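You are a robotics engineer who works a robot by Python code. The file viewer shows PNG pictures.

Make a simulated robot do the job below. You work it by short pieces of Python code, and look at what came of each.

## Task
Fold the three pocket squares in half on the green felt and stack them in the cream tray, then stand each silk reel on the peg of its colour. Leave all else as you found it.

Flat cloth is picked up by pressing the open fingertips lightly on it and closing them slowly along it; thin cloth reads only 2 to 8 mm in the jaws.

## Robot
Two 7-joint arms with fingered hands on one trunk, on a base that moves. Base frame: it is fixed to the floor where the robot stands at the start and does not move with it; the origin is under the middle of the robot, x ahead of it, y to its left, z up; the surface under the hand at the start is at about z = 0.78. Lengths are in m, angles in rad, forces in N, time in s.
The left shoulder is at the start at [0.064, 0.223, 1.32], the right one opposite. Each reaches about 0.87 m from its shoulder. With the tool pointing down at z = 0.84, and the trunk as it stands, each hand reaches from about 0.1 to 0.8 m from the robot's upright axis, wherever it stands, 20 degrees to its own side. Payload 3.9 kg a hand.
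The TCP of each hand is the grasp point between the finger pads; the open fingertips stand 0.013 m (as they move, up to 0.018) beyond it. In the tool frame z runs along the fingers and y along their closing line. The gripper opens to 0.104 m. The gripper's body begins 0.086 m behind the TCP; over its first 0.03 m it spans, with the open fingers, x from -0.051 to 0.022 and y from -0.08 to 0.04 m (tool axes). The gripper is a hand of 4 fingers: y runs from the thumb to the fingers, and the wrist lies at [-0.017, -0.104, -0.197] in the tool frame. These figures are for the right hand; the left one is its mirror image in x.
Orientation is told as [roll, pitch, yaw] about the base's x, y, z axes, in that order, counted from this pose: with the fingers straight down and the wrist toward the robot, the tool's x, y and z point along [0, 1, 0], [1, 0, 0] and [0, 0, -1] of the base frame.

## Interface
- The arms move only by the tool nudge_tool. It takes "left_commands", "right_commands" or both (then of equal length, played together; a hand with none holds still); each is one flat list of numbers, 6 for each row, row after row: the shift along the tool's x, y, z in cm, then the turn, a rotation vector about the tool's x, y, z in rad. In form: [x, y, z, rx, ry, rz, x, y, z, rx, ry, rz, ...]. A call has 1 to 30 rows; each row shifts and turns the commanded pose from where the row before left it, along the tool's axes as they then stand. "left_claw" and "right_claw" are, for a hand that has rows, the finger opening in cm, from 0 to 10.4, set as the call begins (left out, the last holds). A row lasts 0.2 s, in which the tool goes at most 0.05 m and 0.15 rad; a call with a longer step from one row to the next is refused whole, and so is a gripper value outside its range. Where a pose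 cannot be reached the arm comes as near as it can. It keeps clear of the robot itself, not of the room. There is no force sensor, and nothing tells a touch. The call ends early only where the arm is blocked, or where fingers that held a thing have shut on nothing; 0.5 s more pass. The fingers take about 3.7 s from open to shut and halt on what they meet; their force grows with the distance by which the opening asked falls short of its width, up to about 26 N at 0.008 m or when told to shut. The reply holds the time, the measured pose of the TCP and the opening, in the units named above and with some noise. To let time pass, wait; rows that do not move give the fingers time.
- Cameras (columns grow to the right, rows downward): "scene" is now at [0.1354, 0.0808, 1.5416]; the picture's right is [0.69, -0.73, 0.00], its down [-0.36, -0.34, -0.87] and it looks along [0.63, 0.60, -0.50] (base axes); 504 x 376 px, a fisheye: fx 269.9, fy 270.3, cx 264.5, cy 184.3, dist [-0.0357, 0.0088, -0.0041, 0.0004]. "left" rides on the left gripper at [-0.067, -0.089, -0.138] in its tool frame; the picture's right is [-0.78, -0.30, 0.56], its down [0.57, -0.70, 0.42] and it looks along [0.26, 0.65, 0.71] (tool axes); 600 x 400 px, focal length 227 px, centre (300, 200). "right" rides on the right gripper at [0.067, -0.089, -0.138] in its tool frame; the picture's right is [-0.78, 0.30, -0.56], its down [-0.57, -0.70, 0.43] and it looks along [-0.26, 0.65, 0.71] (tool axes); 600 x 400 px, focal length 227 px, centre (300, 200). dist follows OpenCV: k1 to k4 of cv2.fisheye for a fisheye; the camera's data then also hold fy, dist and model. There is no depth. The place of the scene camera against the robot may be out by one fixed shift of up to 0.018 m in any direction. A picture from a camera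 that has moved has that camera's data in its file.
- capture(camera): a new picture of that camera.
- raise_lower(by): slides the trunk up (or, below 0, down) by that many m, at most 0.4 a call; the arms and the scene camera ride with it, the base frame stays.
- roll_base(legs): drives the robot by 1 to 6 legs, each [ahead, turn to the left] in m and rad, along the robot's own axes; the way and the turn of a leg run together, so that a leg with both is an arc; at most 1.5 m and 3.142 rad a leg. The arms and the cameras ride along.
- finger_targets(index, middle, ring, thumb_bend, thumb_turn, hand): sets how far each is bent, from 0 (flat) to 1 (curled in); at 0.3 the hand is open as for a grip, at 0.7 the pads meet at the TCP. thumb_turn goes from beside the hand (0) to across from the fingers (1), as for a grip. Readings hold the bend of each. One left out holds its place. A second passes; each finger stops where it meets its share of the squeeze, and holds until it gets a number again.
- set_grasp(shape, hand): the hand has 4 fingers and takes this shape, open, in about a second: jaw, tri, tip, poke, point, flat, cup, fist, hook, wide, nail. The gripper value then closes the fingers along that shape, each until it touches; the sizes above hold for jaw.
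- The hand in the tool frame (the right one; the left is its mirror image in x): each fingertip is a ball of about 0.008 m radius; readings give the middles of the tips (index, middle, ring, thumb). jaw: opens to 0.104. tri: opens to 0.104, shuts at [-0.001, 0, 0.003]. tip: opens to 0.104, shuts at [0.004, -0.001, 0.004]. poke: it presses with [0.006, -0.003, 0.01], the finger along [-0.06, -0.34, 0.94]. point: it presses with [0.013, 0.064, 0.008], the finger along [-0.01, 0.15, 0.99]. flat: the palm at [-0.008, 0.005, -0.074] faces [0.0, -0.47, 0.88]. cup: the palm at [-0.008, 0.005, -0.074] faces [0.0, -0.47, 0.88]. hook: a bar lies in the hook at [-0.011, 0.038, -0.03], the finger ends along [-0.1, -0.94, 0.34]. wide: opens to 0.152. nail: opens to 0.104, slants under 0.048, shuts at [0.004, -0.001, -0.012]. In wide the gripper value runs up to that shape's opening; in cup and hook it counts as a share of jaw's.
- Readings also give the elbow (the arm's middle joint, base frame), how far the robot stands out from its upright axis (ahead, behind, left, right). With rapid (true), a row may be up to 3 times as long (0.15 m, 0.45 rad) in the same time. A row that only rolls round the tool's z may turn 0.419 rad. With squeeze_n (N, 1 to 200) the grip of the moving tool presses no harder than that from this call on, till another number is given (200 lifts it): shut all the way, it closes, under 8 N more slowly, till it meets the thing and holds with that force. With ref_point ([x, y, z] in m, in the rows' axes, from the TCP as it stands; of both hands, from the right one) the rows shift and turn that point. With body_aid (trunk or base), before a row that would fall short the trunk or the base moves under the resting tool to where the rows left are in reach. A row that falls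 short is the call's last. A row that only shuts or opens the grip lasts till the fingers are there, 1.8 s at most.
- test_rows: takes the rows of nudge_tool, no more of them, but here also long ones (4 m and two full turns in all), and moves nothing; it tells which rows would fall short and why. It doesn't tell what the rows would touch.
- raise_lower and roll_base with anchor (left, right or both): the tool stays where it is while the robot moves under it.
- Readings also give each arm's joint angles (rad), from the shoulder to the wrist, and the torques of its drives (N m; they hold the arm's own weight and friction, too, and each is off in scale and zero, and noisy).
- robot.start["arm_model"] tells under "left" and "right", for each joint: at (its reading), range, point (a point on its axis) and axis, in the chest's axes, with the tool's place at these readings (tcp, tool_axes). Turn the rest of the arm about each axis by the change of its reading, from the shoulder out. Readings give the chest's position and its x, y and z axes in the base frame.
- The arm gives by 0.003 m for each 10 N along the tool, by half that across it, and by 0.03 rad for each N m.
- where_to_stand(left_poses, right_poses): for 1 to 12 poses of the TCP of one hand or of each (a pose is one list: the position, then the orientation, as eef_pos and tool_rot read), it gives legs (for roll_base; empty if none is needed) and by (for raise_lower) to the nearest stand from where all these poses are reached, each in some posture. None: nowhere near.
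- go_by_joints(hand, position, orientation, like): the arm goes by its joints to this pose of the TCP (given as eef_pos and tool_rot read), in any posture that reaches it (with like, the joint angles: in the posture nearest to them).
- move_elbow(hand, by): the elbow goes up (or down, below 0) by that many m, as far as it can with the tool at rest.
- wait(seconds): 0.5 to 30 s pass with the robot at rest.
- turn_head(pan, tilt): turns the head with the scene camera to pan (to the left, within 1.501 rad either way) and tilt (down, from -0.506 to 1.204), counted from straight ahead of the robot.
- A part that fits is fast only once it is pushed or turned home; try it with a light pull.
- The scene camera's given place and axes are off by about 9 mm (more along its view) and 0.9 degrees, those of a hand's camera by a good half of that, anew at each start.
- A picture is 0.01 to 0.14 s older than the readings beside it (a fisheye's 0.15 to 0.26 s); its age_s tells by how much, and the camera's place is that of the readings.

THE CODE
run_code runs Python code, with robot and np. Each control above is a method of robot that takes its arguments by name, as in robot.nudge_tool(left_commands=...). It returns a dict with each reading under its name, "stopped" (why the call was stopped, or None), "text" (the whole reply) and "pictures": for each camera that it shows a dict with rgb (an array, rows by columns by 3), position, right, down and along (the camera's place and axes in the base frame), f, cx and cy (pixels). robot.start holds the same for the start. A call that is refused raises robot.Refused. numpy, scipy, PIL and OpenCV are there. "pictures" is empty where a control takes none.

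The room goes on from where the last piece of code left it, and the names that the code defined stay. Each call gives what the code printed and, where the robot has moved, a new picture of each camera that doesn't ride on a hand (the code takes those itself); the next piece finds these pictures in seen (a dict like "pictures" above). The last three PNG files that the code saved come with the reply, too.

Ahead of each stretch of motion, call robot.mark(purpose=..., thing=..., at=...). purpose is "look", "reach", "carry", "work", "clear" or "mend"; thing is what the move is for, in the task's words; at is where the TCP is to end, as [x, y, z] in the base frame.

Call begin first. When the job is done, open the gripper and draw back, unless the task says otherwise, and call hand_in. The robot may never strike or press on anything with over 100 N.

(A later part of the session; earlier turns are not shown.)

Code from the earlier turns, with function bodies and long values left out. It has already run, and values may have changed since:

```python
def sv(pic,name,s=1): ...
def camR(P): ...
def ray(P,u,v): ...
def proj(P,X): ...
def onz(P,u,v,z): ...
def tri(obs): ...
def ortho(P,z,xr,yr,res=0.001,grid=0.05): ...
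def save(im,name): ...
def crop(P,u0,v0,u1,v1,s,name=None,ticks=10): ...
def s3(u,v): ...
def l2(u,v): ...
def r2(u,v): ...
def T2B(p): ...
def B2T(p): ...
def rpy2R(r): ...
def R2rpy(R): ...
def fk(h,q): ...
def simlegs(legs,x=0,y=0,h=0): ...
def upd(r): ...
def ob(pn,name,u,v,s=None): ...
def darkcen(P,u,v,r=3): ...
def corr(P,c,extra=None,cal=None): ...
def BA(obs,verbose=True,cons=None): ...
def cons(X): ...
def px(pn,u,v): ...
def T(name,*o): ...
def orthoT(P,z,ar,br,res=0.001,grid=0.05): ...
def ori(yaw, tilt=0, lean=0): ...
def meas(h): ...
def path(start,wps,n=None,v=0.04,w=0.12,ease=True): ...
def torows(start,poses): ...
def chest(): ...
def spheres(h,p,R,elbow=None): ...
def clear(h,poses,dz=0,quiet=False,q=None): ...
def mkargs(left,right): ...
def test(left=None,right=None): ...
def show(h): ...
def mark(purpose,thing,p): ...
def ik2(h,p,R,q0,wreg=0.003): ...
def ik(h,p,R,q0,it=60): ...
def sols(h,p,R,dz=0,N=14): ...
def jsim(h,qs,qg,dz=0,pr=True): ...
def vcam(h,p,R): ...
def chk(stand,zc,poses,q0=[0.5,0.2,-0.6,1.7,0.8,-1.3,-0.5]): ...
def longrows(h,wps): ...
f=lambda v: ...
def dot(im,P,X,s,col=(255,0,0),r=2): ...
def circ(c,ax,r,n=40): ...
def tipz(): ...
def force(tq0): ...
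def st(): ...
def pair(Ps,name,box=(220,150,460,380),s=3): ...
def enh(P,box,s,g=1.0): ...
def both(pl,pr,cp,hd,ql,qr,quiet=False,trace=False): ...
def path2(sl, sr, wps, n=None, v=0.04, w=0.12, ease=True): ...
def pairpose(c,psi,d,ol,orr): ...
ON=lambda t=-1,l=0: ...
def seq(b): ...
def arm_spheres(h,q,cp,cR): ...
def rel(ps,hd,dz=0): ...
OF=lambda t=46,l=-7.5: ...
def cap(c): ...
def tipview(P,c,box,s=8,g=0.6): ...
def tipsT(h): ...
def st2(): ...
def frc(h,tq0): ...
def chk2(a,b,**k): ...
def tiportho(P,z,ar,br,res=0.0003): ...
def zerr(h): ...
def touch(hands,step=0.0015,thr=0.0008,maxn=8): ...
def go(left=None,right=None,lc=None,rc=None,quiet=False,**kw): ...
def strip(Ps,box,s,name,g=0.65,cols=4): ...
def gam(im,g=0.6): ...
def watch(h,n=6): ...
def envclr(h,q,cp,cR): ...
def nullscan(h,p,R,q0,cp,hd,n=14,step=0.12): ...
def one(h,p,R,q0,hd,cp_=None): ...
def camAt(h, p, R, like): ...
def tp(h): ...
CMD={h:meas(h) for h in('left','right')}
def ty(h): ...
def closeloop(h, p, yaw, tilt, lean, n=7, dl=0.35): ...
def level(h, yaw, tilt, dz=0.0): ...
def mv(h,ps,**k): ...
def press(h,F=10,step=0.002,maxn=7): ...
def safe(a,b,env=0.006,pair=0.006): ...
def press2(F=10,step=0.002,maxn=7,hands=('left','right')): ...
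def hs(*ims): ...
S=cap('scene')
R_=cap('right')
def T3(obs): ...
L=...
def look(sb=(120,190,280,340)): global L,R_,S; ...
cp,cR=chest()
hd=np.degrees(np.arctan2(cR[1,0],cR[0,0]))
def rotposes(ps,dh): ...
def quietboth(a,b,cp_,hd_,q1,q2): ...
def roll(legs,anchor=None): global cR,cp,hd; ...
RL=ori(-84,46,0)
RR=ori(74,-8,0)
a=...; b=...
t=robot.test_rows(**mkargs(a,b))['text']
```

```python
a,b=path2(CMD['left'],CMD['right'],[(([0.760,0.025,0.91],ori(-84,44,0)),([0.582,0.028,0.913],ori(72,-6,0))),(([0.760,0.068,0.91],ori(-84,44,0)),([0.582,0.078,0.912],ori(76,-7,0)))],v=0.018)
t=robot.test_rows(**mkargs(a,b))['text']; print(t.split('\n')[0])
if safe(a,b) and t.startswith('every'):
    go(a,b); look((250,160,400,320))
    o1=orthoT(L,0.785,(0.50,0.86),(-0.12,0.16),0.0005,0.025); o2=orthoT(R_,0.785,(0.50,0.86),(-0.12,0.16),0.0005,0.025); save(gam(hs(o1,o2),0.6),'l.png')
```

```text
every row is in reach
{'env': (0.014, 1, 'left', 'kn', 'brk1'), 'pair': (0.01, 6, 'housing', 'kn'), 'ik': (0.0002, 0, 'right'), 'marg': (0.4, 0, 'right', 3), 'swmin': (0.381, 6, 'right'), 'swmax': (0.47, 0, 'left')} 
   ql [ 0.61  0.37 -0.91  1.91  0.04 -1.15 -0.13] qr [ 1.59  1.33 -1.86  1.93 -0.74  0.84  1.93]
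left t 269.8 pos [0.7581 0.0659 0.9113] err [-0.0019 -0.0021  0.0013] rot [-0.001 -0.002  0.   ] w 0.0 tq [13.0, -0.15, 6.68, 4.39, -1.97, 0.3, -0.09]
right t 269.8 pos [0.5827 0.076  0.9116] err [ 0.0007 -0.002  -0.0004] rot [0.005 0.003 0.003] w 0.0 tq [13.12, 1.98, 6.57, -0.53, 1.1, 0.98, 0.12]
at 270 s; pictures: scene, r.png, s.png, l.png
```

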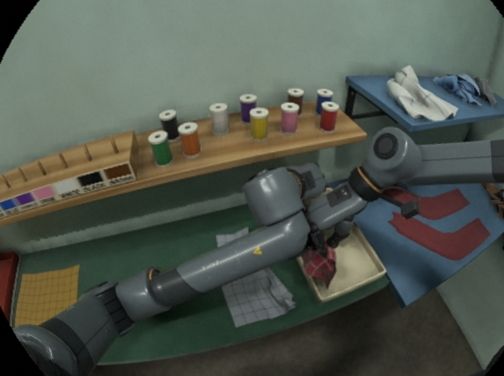

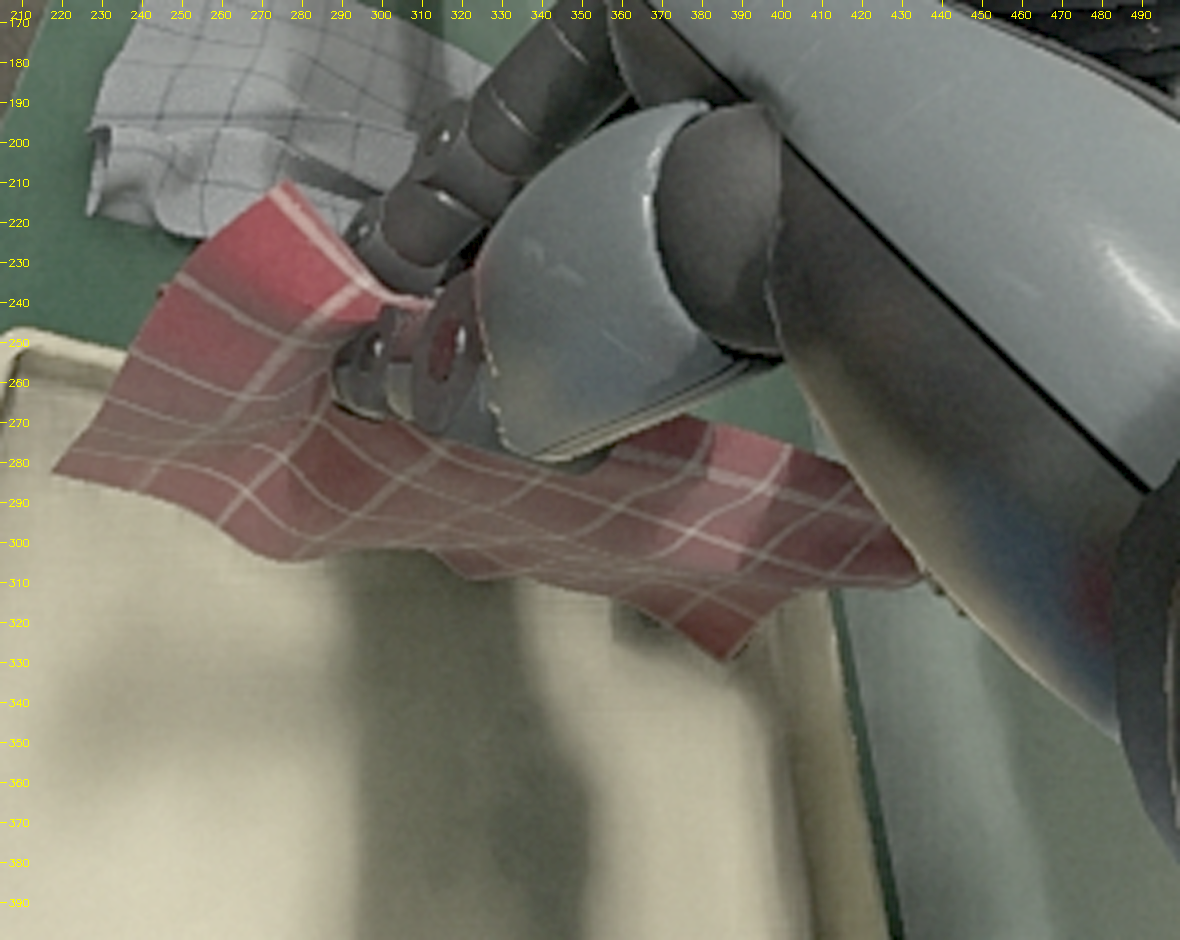

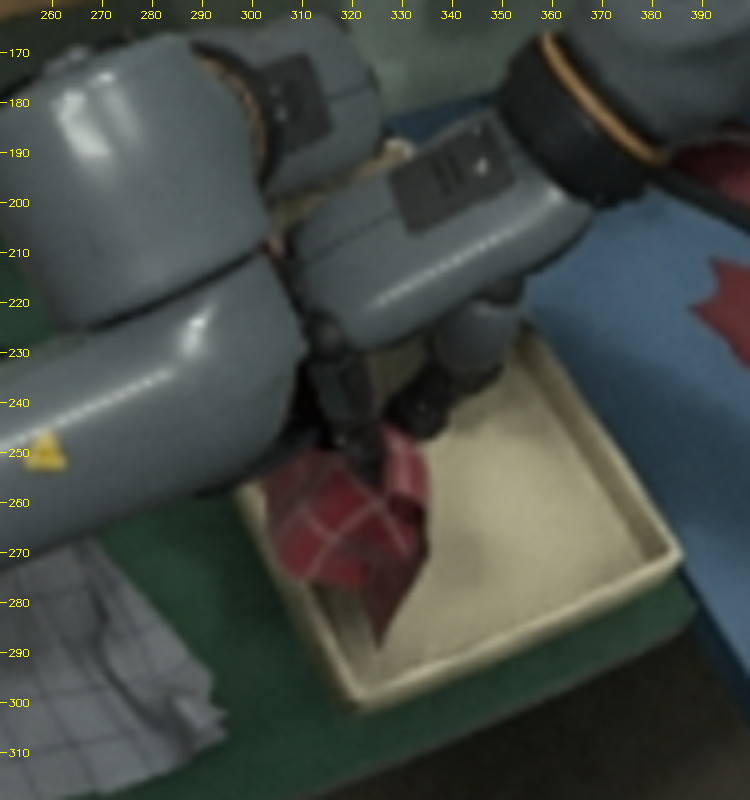

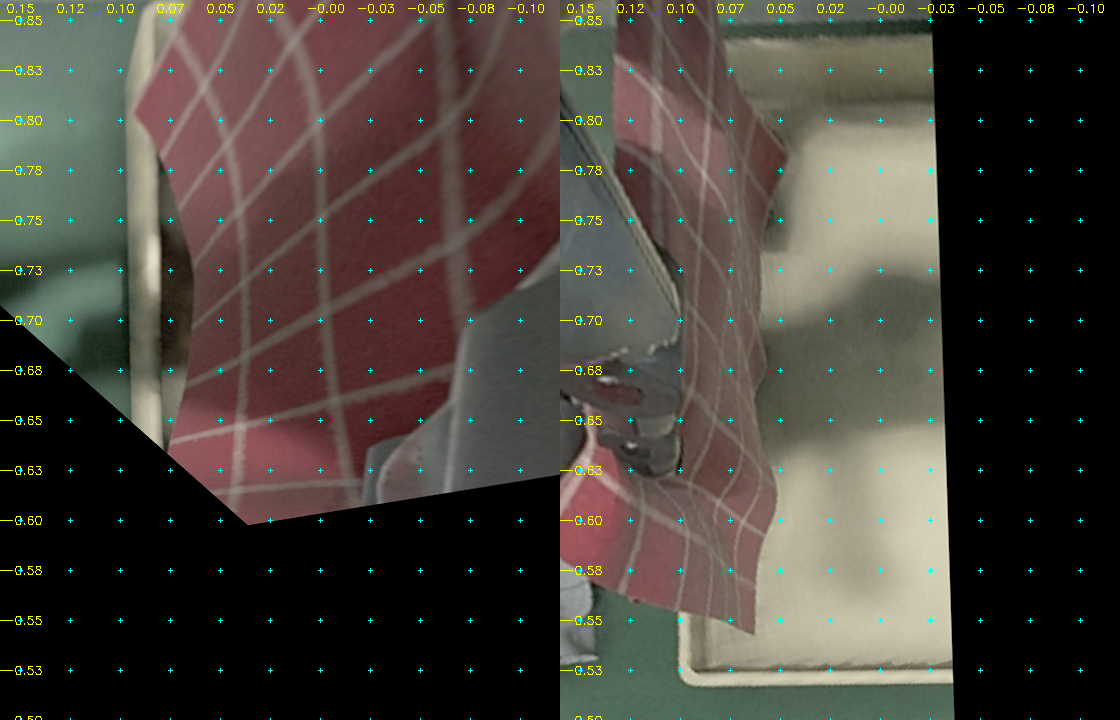

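```python
look()
```

```text
at 270 s; pictures: r.png, l.png, s.png
```

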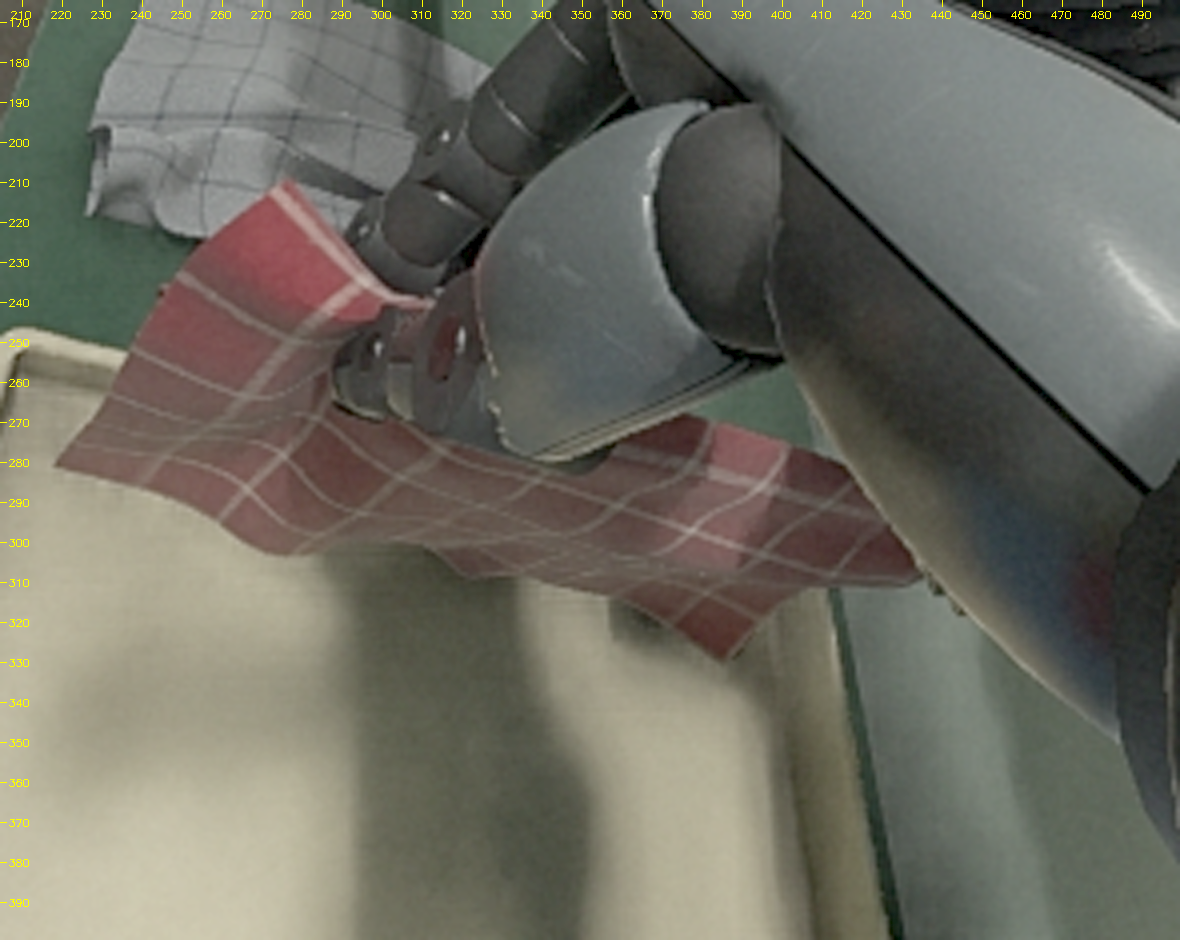

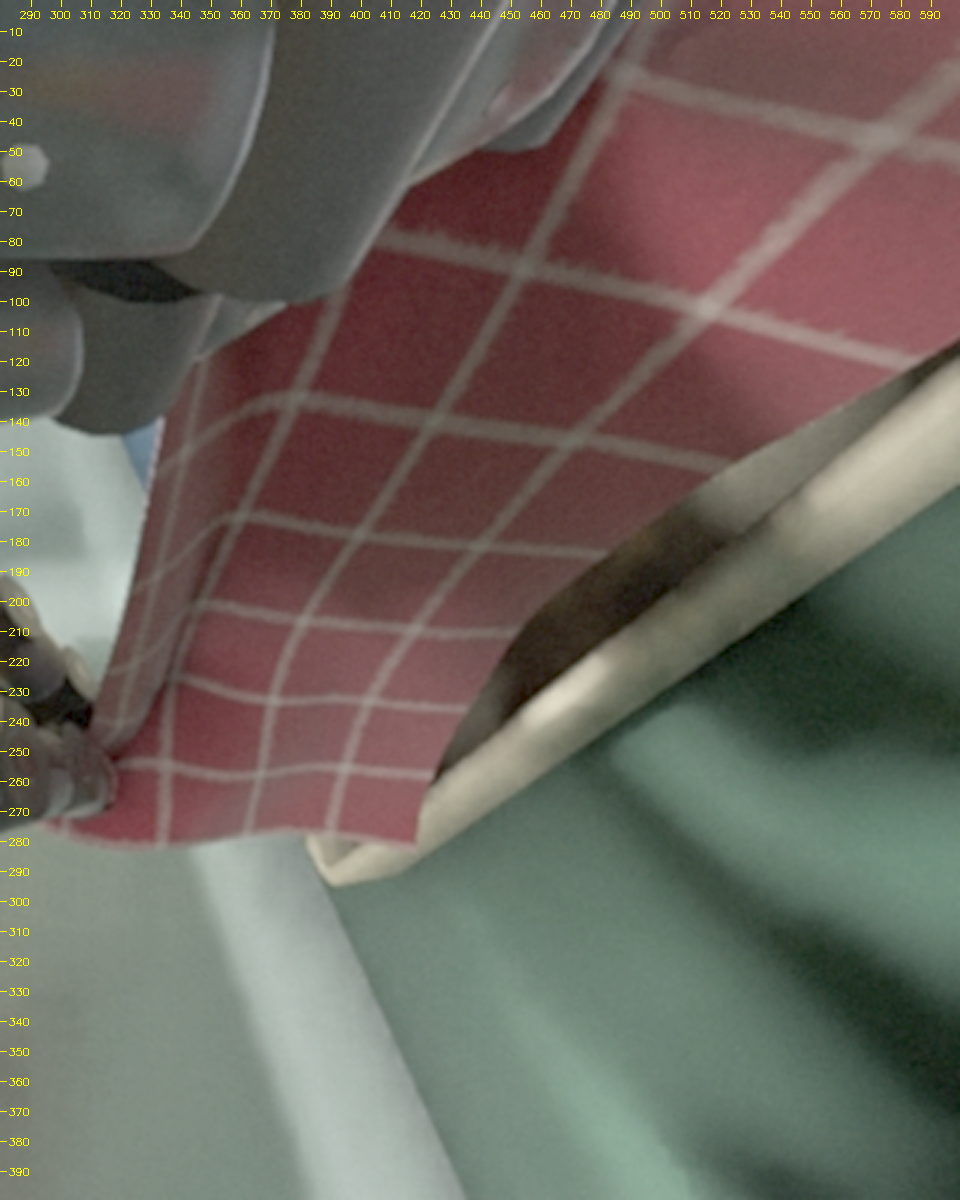

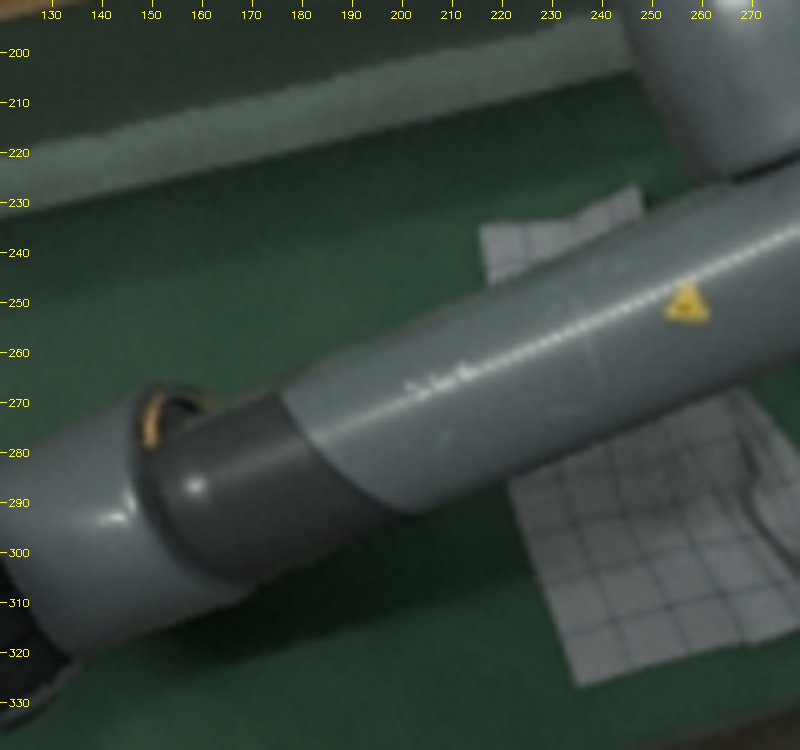

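```python
wps=[((np.array([0.760,0.068,0.901]),ori(-84,43,0)),(np.array([0.582,0.076,0.903]),ori(76,-7,0))),
     ((np.array([0.760,0.036,0.886]),ori(-84,41,0)),(np.array([0.582,0.046,0.888]),ori(75,-6,0)))]
a,b=path2(CMD['left'],CMD['right'],wps,n=5)
ok=safe(a,b); print(ok); print(robot.test_rows(**mkargs(a,b))['text'][:300])
if ok:
    mark('carry','red pocket square',wps[-1][1][0])
    go(a,b); look((250,150,450,340))
```

```text
{'env': (0.018, 0, 'left', 'flange', 'shelf'), 'pair': (0.012, 0, 'housing', 'kn'), 'ik': (0.0001, 0, 'right'), 'marg': (0.54, 0, 'right', 3), 'swmin': (0.383, 0, 'right'), 'swmax': (0.453, 4, 'left')} 
   ql [ 0.65  0.28 -0.93  1.77  0.05 -1.11 -0.1 ] qr [ 1.52  1.37 -1.88  1.9  -0.73  0.83  1.83]
True
every row is in reach
left fingertips at the last pose, as now bent (base frame): [[0.726, 0.221, 0.878], [0.74, 0.226, 0.889], [0.747, 0.235, 0.905], [0.726, 0.237, 0.883]]
right fingertips at the last pose, as now bent (base frame): [[0.544, 0.193, 0.886], [0.562, 0.195, 0.881], [0.58, 0.192, 0.88
left t 271.7 pos [0.7575 0.0345 0.8872] err [-0.0025 -0.0015  0.0012] rot [ 0.004  0.002 -0.   ] w 0.0 tq [14.24, -1.15, 6.7, 4.39, -2.02, 0.48, -0.07]
right t 271.7 pos [0.5819 0.044  0.8883] err [-0.0001 -0.002   0.0003] rot [ 0.005 -0.003  0.006] w 0.0 tq [13.02, 2.03, 6.26, -0.59, 0.93, 1.12, 0.09]
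at 272 s; pictures: scene, r.png, l.png, s.png
```

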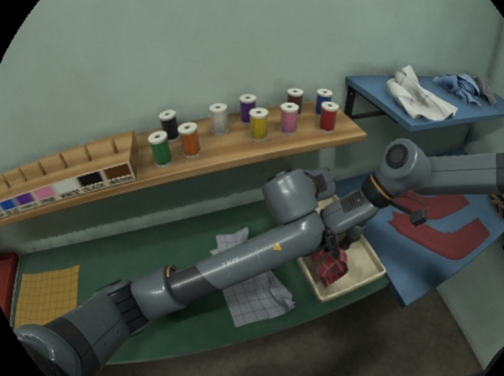

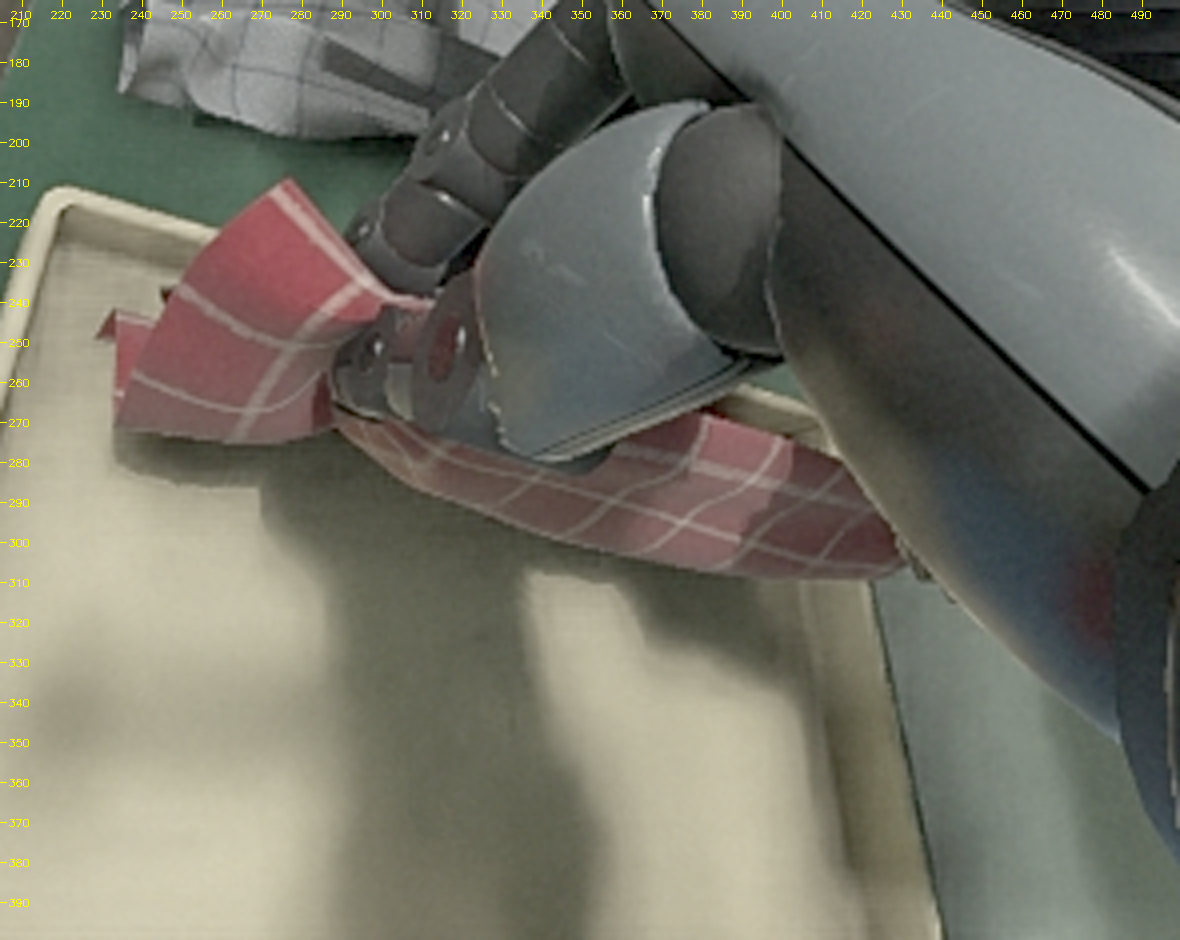

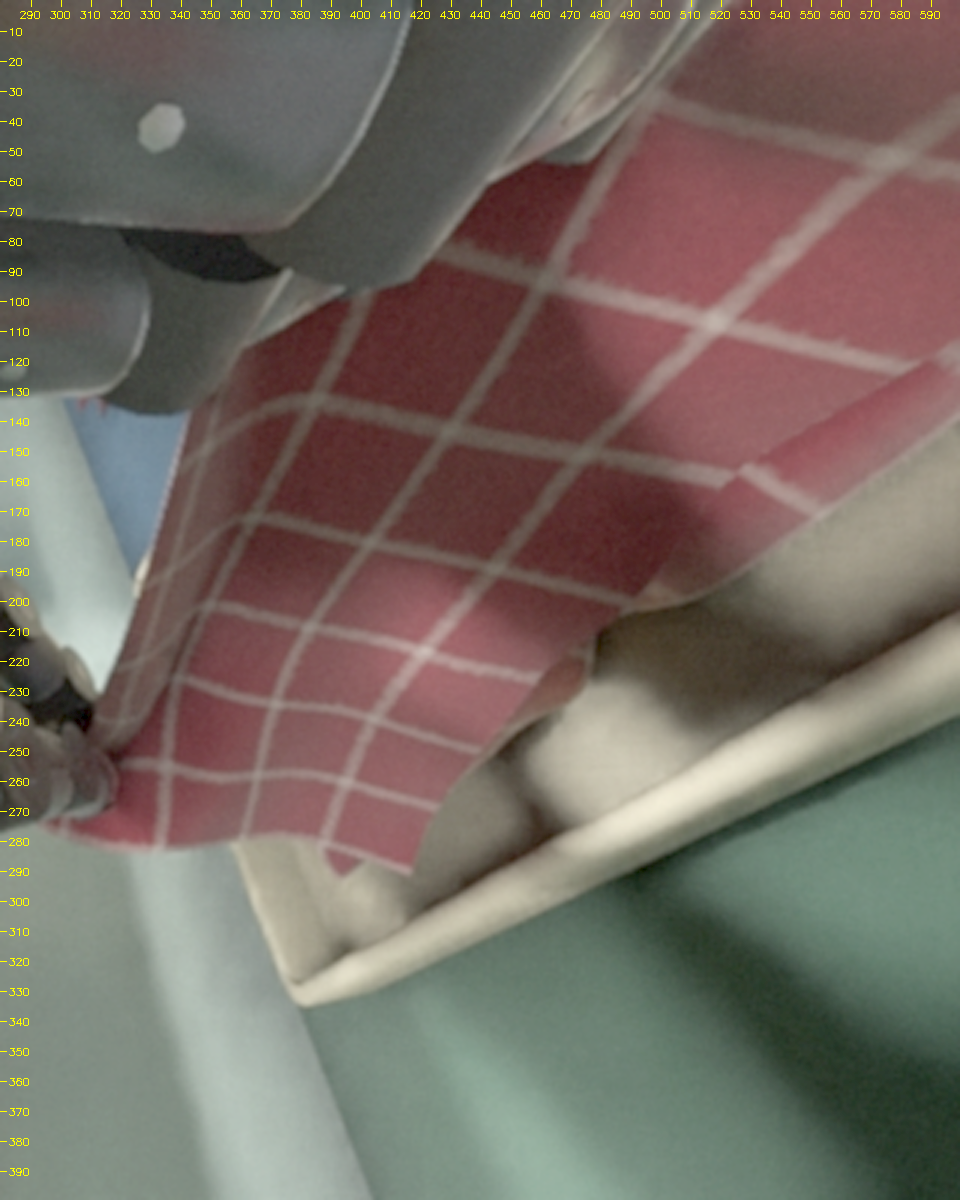

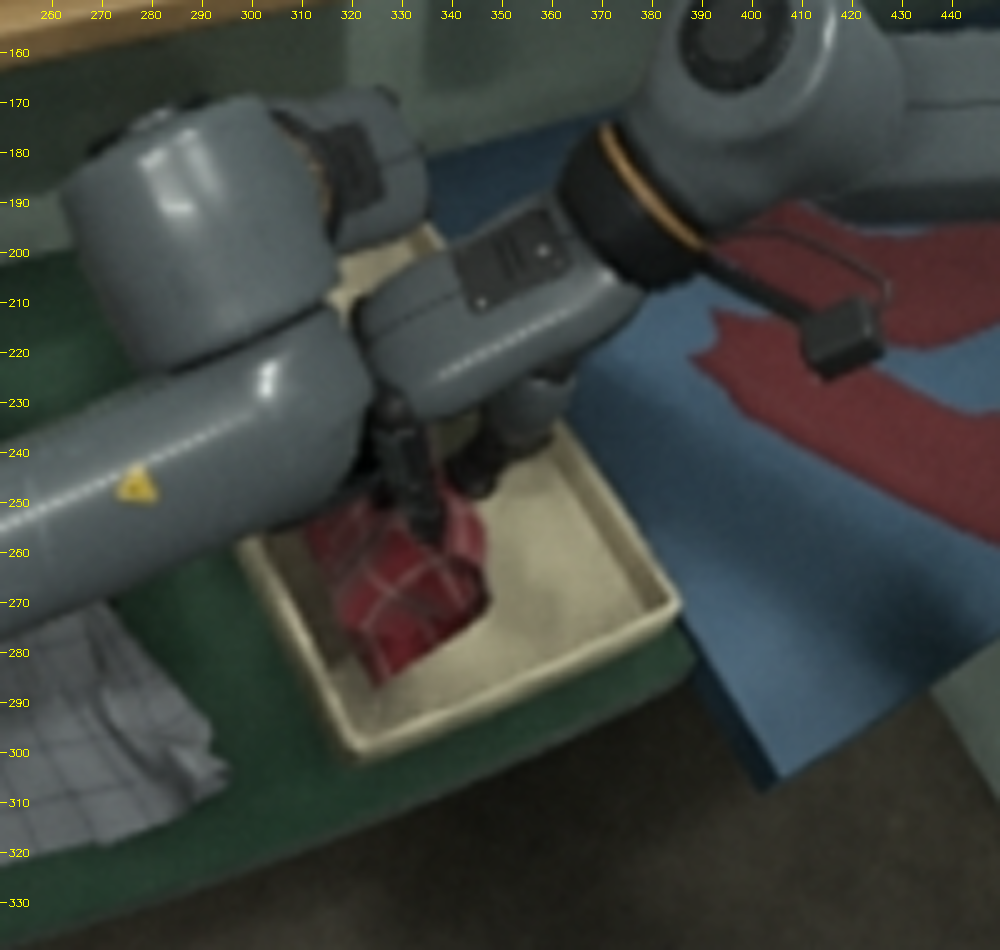

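```python
print('near lower corner',T3([(R_,229,248),(L,394,291)]))
print('near upper corner',T3([(R_,245.5,237.5),(L,417,290.5)]))
for uv in [(599,137),(551,171),(515,197),(476,227),(394,291)]:
    print(uv,B2T(onz(L,*uv,0.784)).round(3))
for uv in [(599,222),(500,279),(383,330)]:
    print('rim',uv,B2T(onz(L,*uv,0.801)).round(3))
print(B2T(onz(R_,229,248,0.784)).round(3), B2T(onz(R_,221,212,0.801)).round(3))
sv(L,'l.png',2); sv(R_,'r.png',2)
```

```text
near lower corner [0.557 0.07  0.938]
near upper corner [0.569 0.075 0.926]
(599, 137) [0.633 0.06  0.784]
(551, 171) [0.653 0.06  0.784]
(515, 197) [0.673 0.06  0.784]
(476, 227) [0.702 0.061 0.784]
(394, 291) [0.806 0.065 0.784]
rim (599, 222) [0.652 0.091 0.801]
rim (500, 279) [0.7   0.095 0.801]
rim (383, 330) [0.823 0.093 0.801]
[0.544 0.064 0.784] [0.523 0.095 0.801]
at 272 s; pictures: l.png, r.png
```

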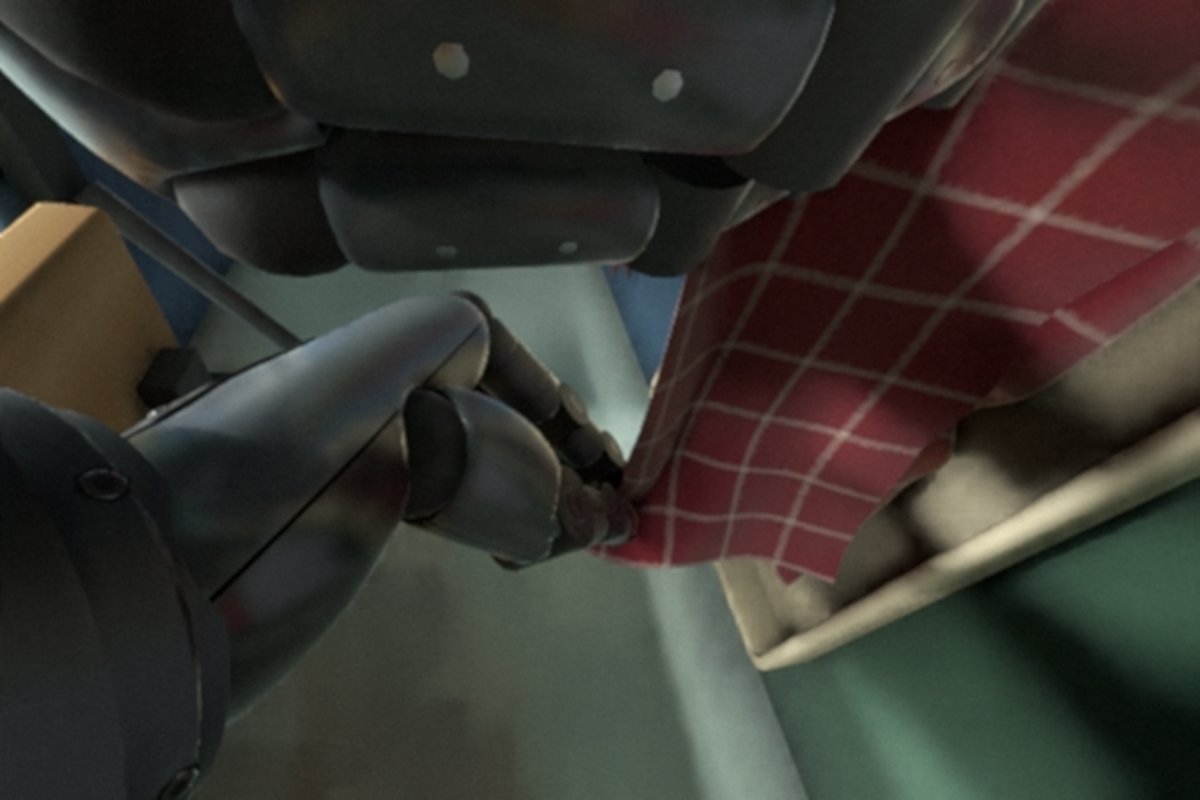

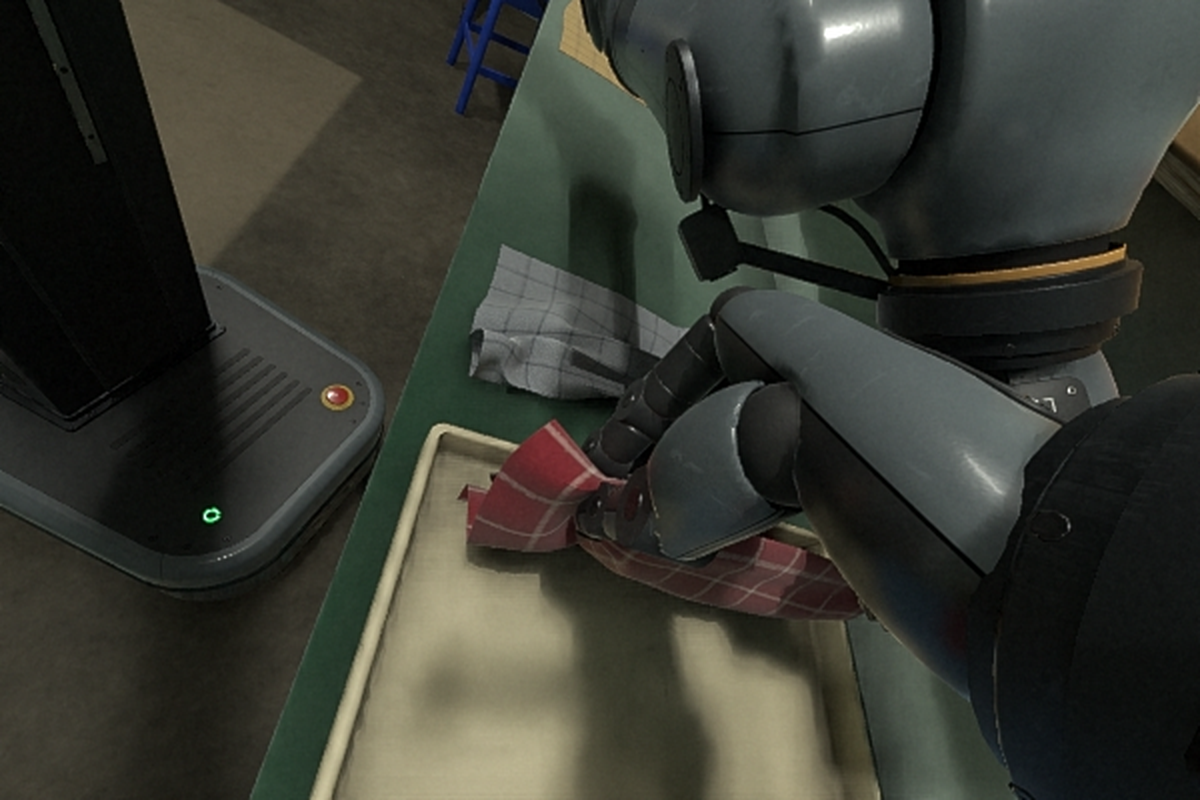

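```python
for z in (0.787,0.795,0.805):
    print(z,[tuple(B2T(onz(L,*uv,z)).round(3)[:2]) for uv in [(590,121),(520,162),(490,200),(460,227),(441,250),(426,270),(417,290)]])
C=corr(S,'S')
print('upper near',T3([(C,325,286),(R_,245.5,237.5)]))
for z in (0.787,0.795,0.805): print(z,B2T(onz(C,325,286,z)).round(3),B2T(onz(R_,245.5,237.5,z)).round(3))
print('rim corner scene',B2T(onz(C,322,299,0.801)).round(3),B2T(onz(C,385,270,0.801)).round(3))
```

```text
0.787 [(np.float64(0.629), np.float64(0.054)), (np.float64(0.658), np.float64(0.048)), (np.float64(0.682), np.float64(0.054)), (np.float64(0.709), np.float64(0.056)), (np.float64(0.732), np.float64(0.061)), (np.float64(0.754), np.float64(0.067)), (np.float64(0.774), np.float64(0.075))]
0.795 [(np.float64(0.628), np.float64(0.057)), (np.float64(0.655), np.float64(0.051)), (np.float64(0.679), np.float64(0.057)), (np.float64(0.704), np.float64(0.059)), (np.float64(0.726), np.float64(0.064)), (np.float64(0.747), np.float64(0.069)), (np.float64(0.766), np.float64(0.077))]
0.805 [(np.float64(0.627), np.float64(0.061)), (np.float64(0.652), np.float64(0.056)), (np.float64(0.674), np.float64(0.061)), (np.float64(0.697), np.float64(0.063)), (np.float64(0.718), np.float64(0.067)), (np.float64(0.738), np.float64(0.072)), (np.float64(0.755), np.float64(0.08))]
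upper near [0.554 0.069 0.814]
0.787 [0.564 0.059 0.787] [0.559 0.08  0.787]
0.795 [0.561 0.062 0.795] [0.557 0.077 0.795]
0.805 [0.558 0.065 0.805] [0.555 0.072 0.805]
rim corner scene [0.532 0.083 0.801] [ 0.537 -0.091  0.801]
at 272 s; pictures: none, as the robot has not moved
```

```python
wps=[((np.array([0.760,0.026,0.853]),ori(-84,35,0)),(np.array([0.582,0.028,0.851]),ori(78,-5,0))),
     ((np.array([0.760,0.002,0.825]),ori(-84,30,0)),(np.array([0.582,0.002,0.824]),ori(80,-4,0))),
     ((np.array([0.760,-0.022,0.812]),ori(-84,27,0)),(np.array([0.582,-0.024,0.811]),ori(82,-3,0)))]
a,b=path2(CMD['left'],CMD['right'],wps,n=8)
ok=safe(a,b); print(ok); t=robot.test_rows(**mkargs(a,b))['text']; print(t[:100])
if ok and t.startswith('every'):
    mark('carry','red pocket square',wps[-1][1][0])
    go(a,b); look((250,150,450,340))
```

```text
{'env': (0.021, 3, 'left', 'wrist', 'shelf'), 'pair': (0.019, 0, 'cam', 'kn'), 'ik': (0.0001, 0, 'right'), 'marg': (0.51, 7, 'left', 2), 'swmin': (0.393, 0, 'right'), 'swmax': (0.534, 7, 'left')} 
   ql [ 0.74  0.11 -0.92  1.4   0.25 -0.98 -0.1 ] qr [ 1.28  1.34 -1.82  1.68 -0.69  0.89  1.43]
True
every row is in reach
left fingertips at the last pose, as now bent (base frame): [[0.739, 0.164, 0.
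left t 274.2 pos [ 0.7584 -0.0232  0.8133] err [-0.0016 -0.0012  0.0013] rot [ 0.003  0.001 -0.001] w 0.0 tq [15.4, -0.86, 5.84, 4.88, -1.76, 0.52, -0.03]
right t 274.2 pos [ 0.5807 -0.0259  0.8108] err [-0.0013 -0.0019 -0.0002] rot [0.006 0.004 0.005] w 0.0 tq [14.03, 4.23, 5.69, -1.25, 0.57, 0.86, 0.09]
at 274 s; pictures: scene, r.png, l.png, s.png
```

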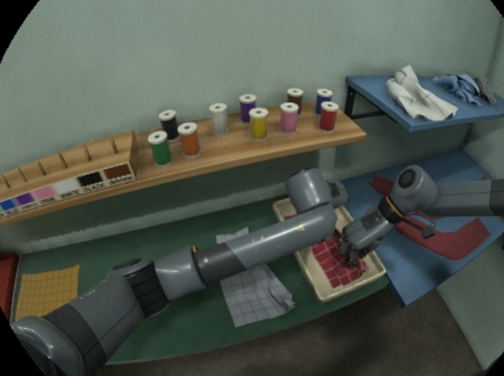

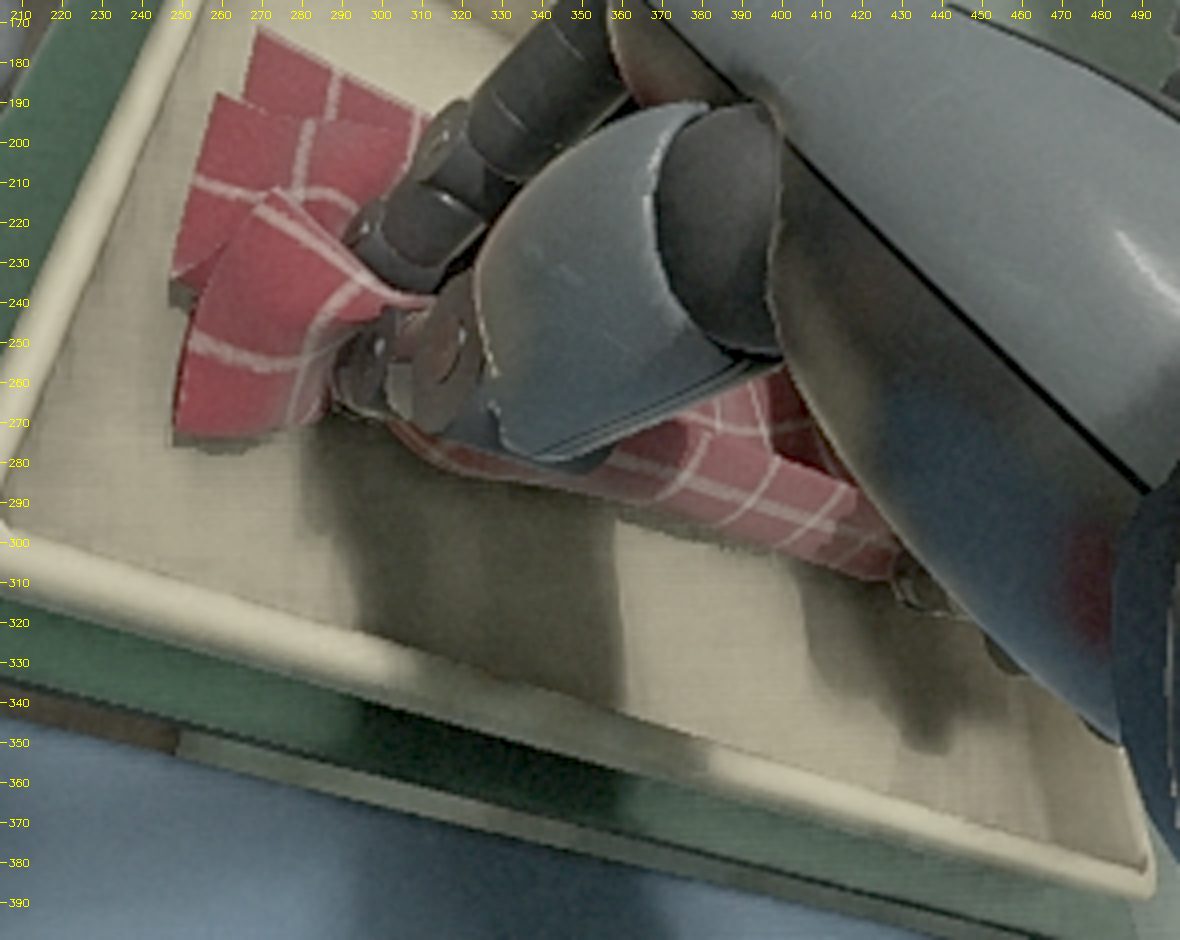

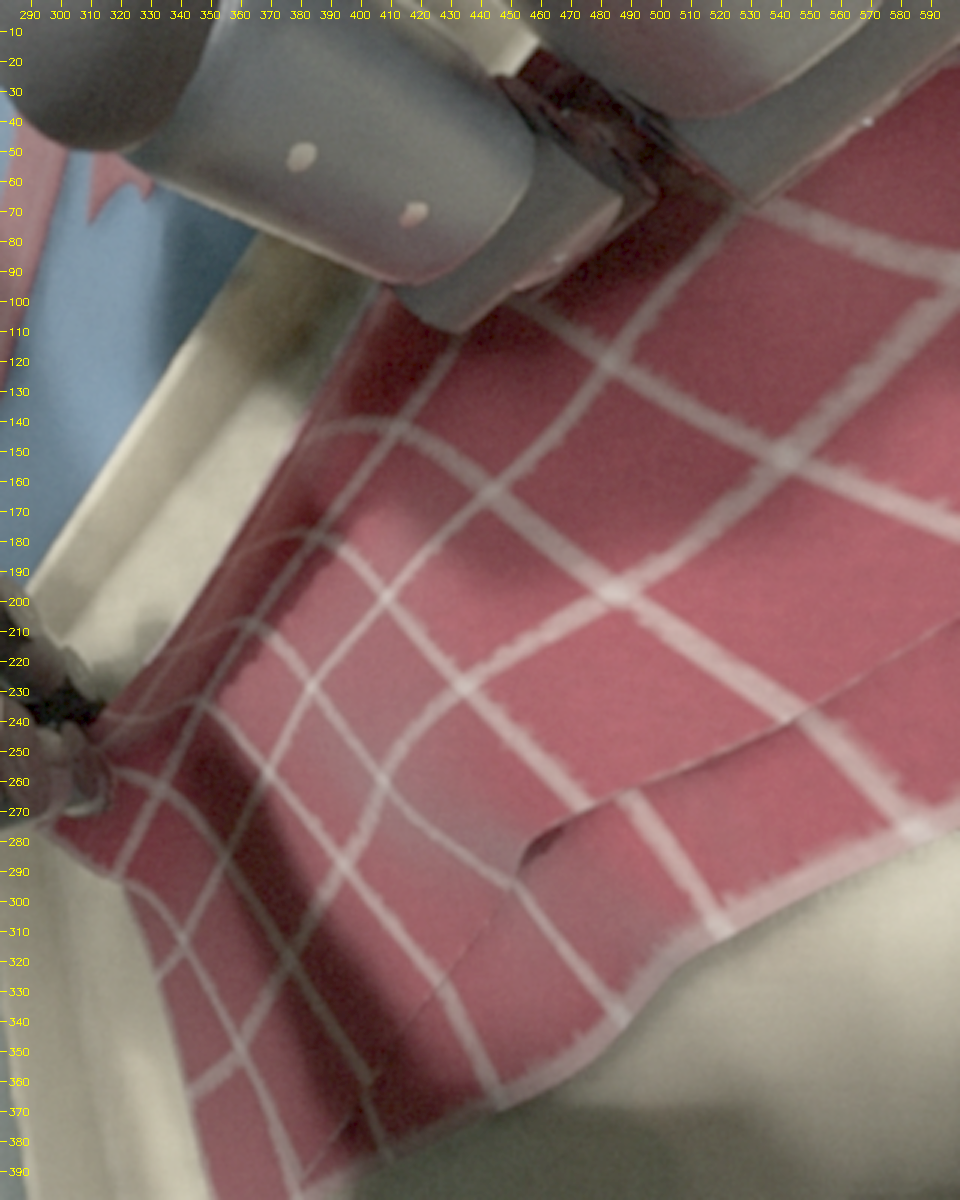

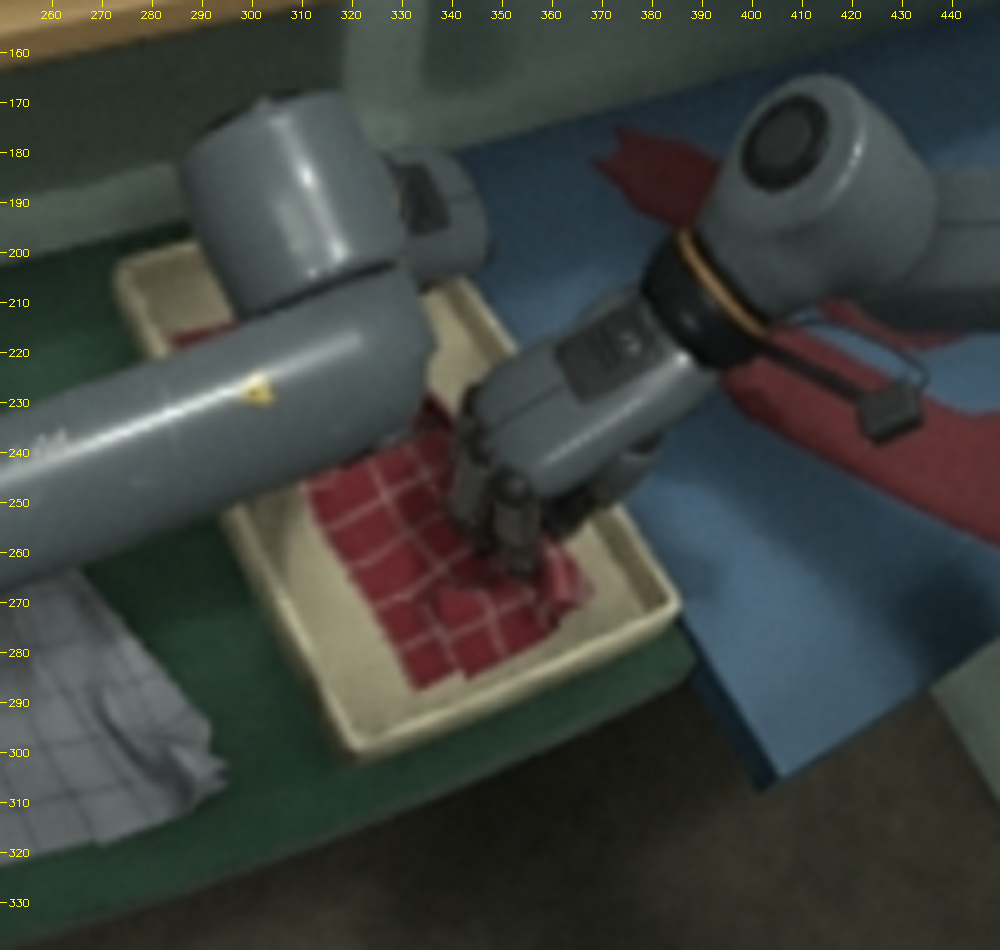

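```python
for n,uv in [('low near',(269,171)),('up near',(259,187.5)),('fold near floor',(248,274))]:
    print(n,B2T(onz(R_,*uv,0.785)).round(3))
for uv in [(599,272),(520,310),(488,340),(447,369),(410,385),(380,398),(599,207),(477,270),(452,295),(427,330),(405,360)]:
    print(uv,B2T(onz(L,*uv,0.785)).round(3))
print('rim right',[B2T(onz(R_,*uv,0.801)).round(3) for uv in [(207,296),(330,333),(490,384)]], 'floor right',[B2T(onz(R_,*uv,0.783)).round(3) for uv in [(215,295),(470,375)]])
sv(L,'l.png',2); sv(R_,'r.png',2)
```

```text
low near [0.542 0.049 0.785]
up near [0.538 0.025 0.785]
fold near floor [ 0.554 -0.052  0.785]
(599, 272) [0.644 0.05  0.785]
(520, 310) [0.669 0.054 0.785]
(488, 340) [0.686 0.06  0.785]
(447, 369) [0.709 0.066 0.785]
(410, 385) [0.733 0.069 0.785]
(380, 398) [0.757 0.072 0.785]
(599, 207) [0.631 0.035 0.785]
(477, 270) [0.673 0.036 0.785]
(452, 295) [0.688 0.041 0.785]
(427, 330) [0.709 0.05  0.785]
(405, 360) [0.729 0.059 0.785]
rim right [array([ 0.53 , -0.077,  0.801]), array([ 0.622, -0.076,  0.801]), array([ 0.823, -0.076,  0.801])] floor right [array([ 0.537, -0.072,  0.783]), array([ 0.824, -0.07 ,  0.783])]
at 274 s; pictures: l.png, r.png
```

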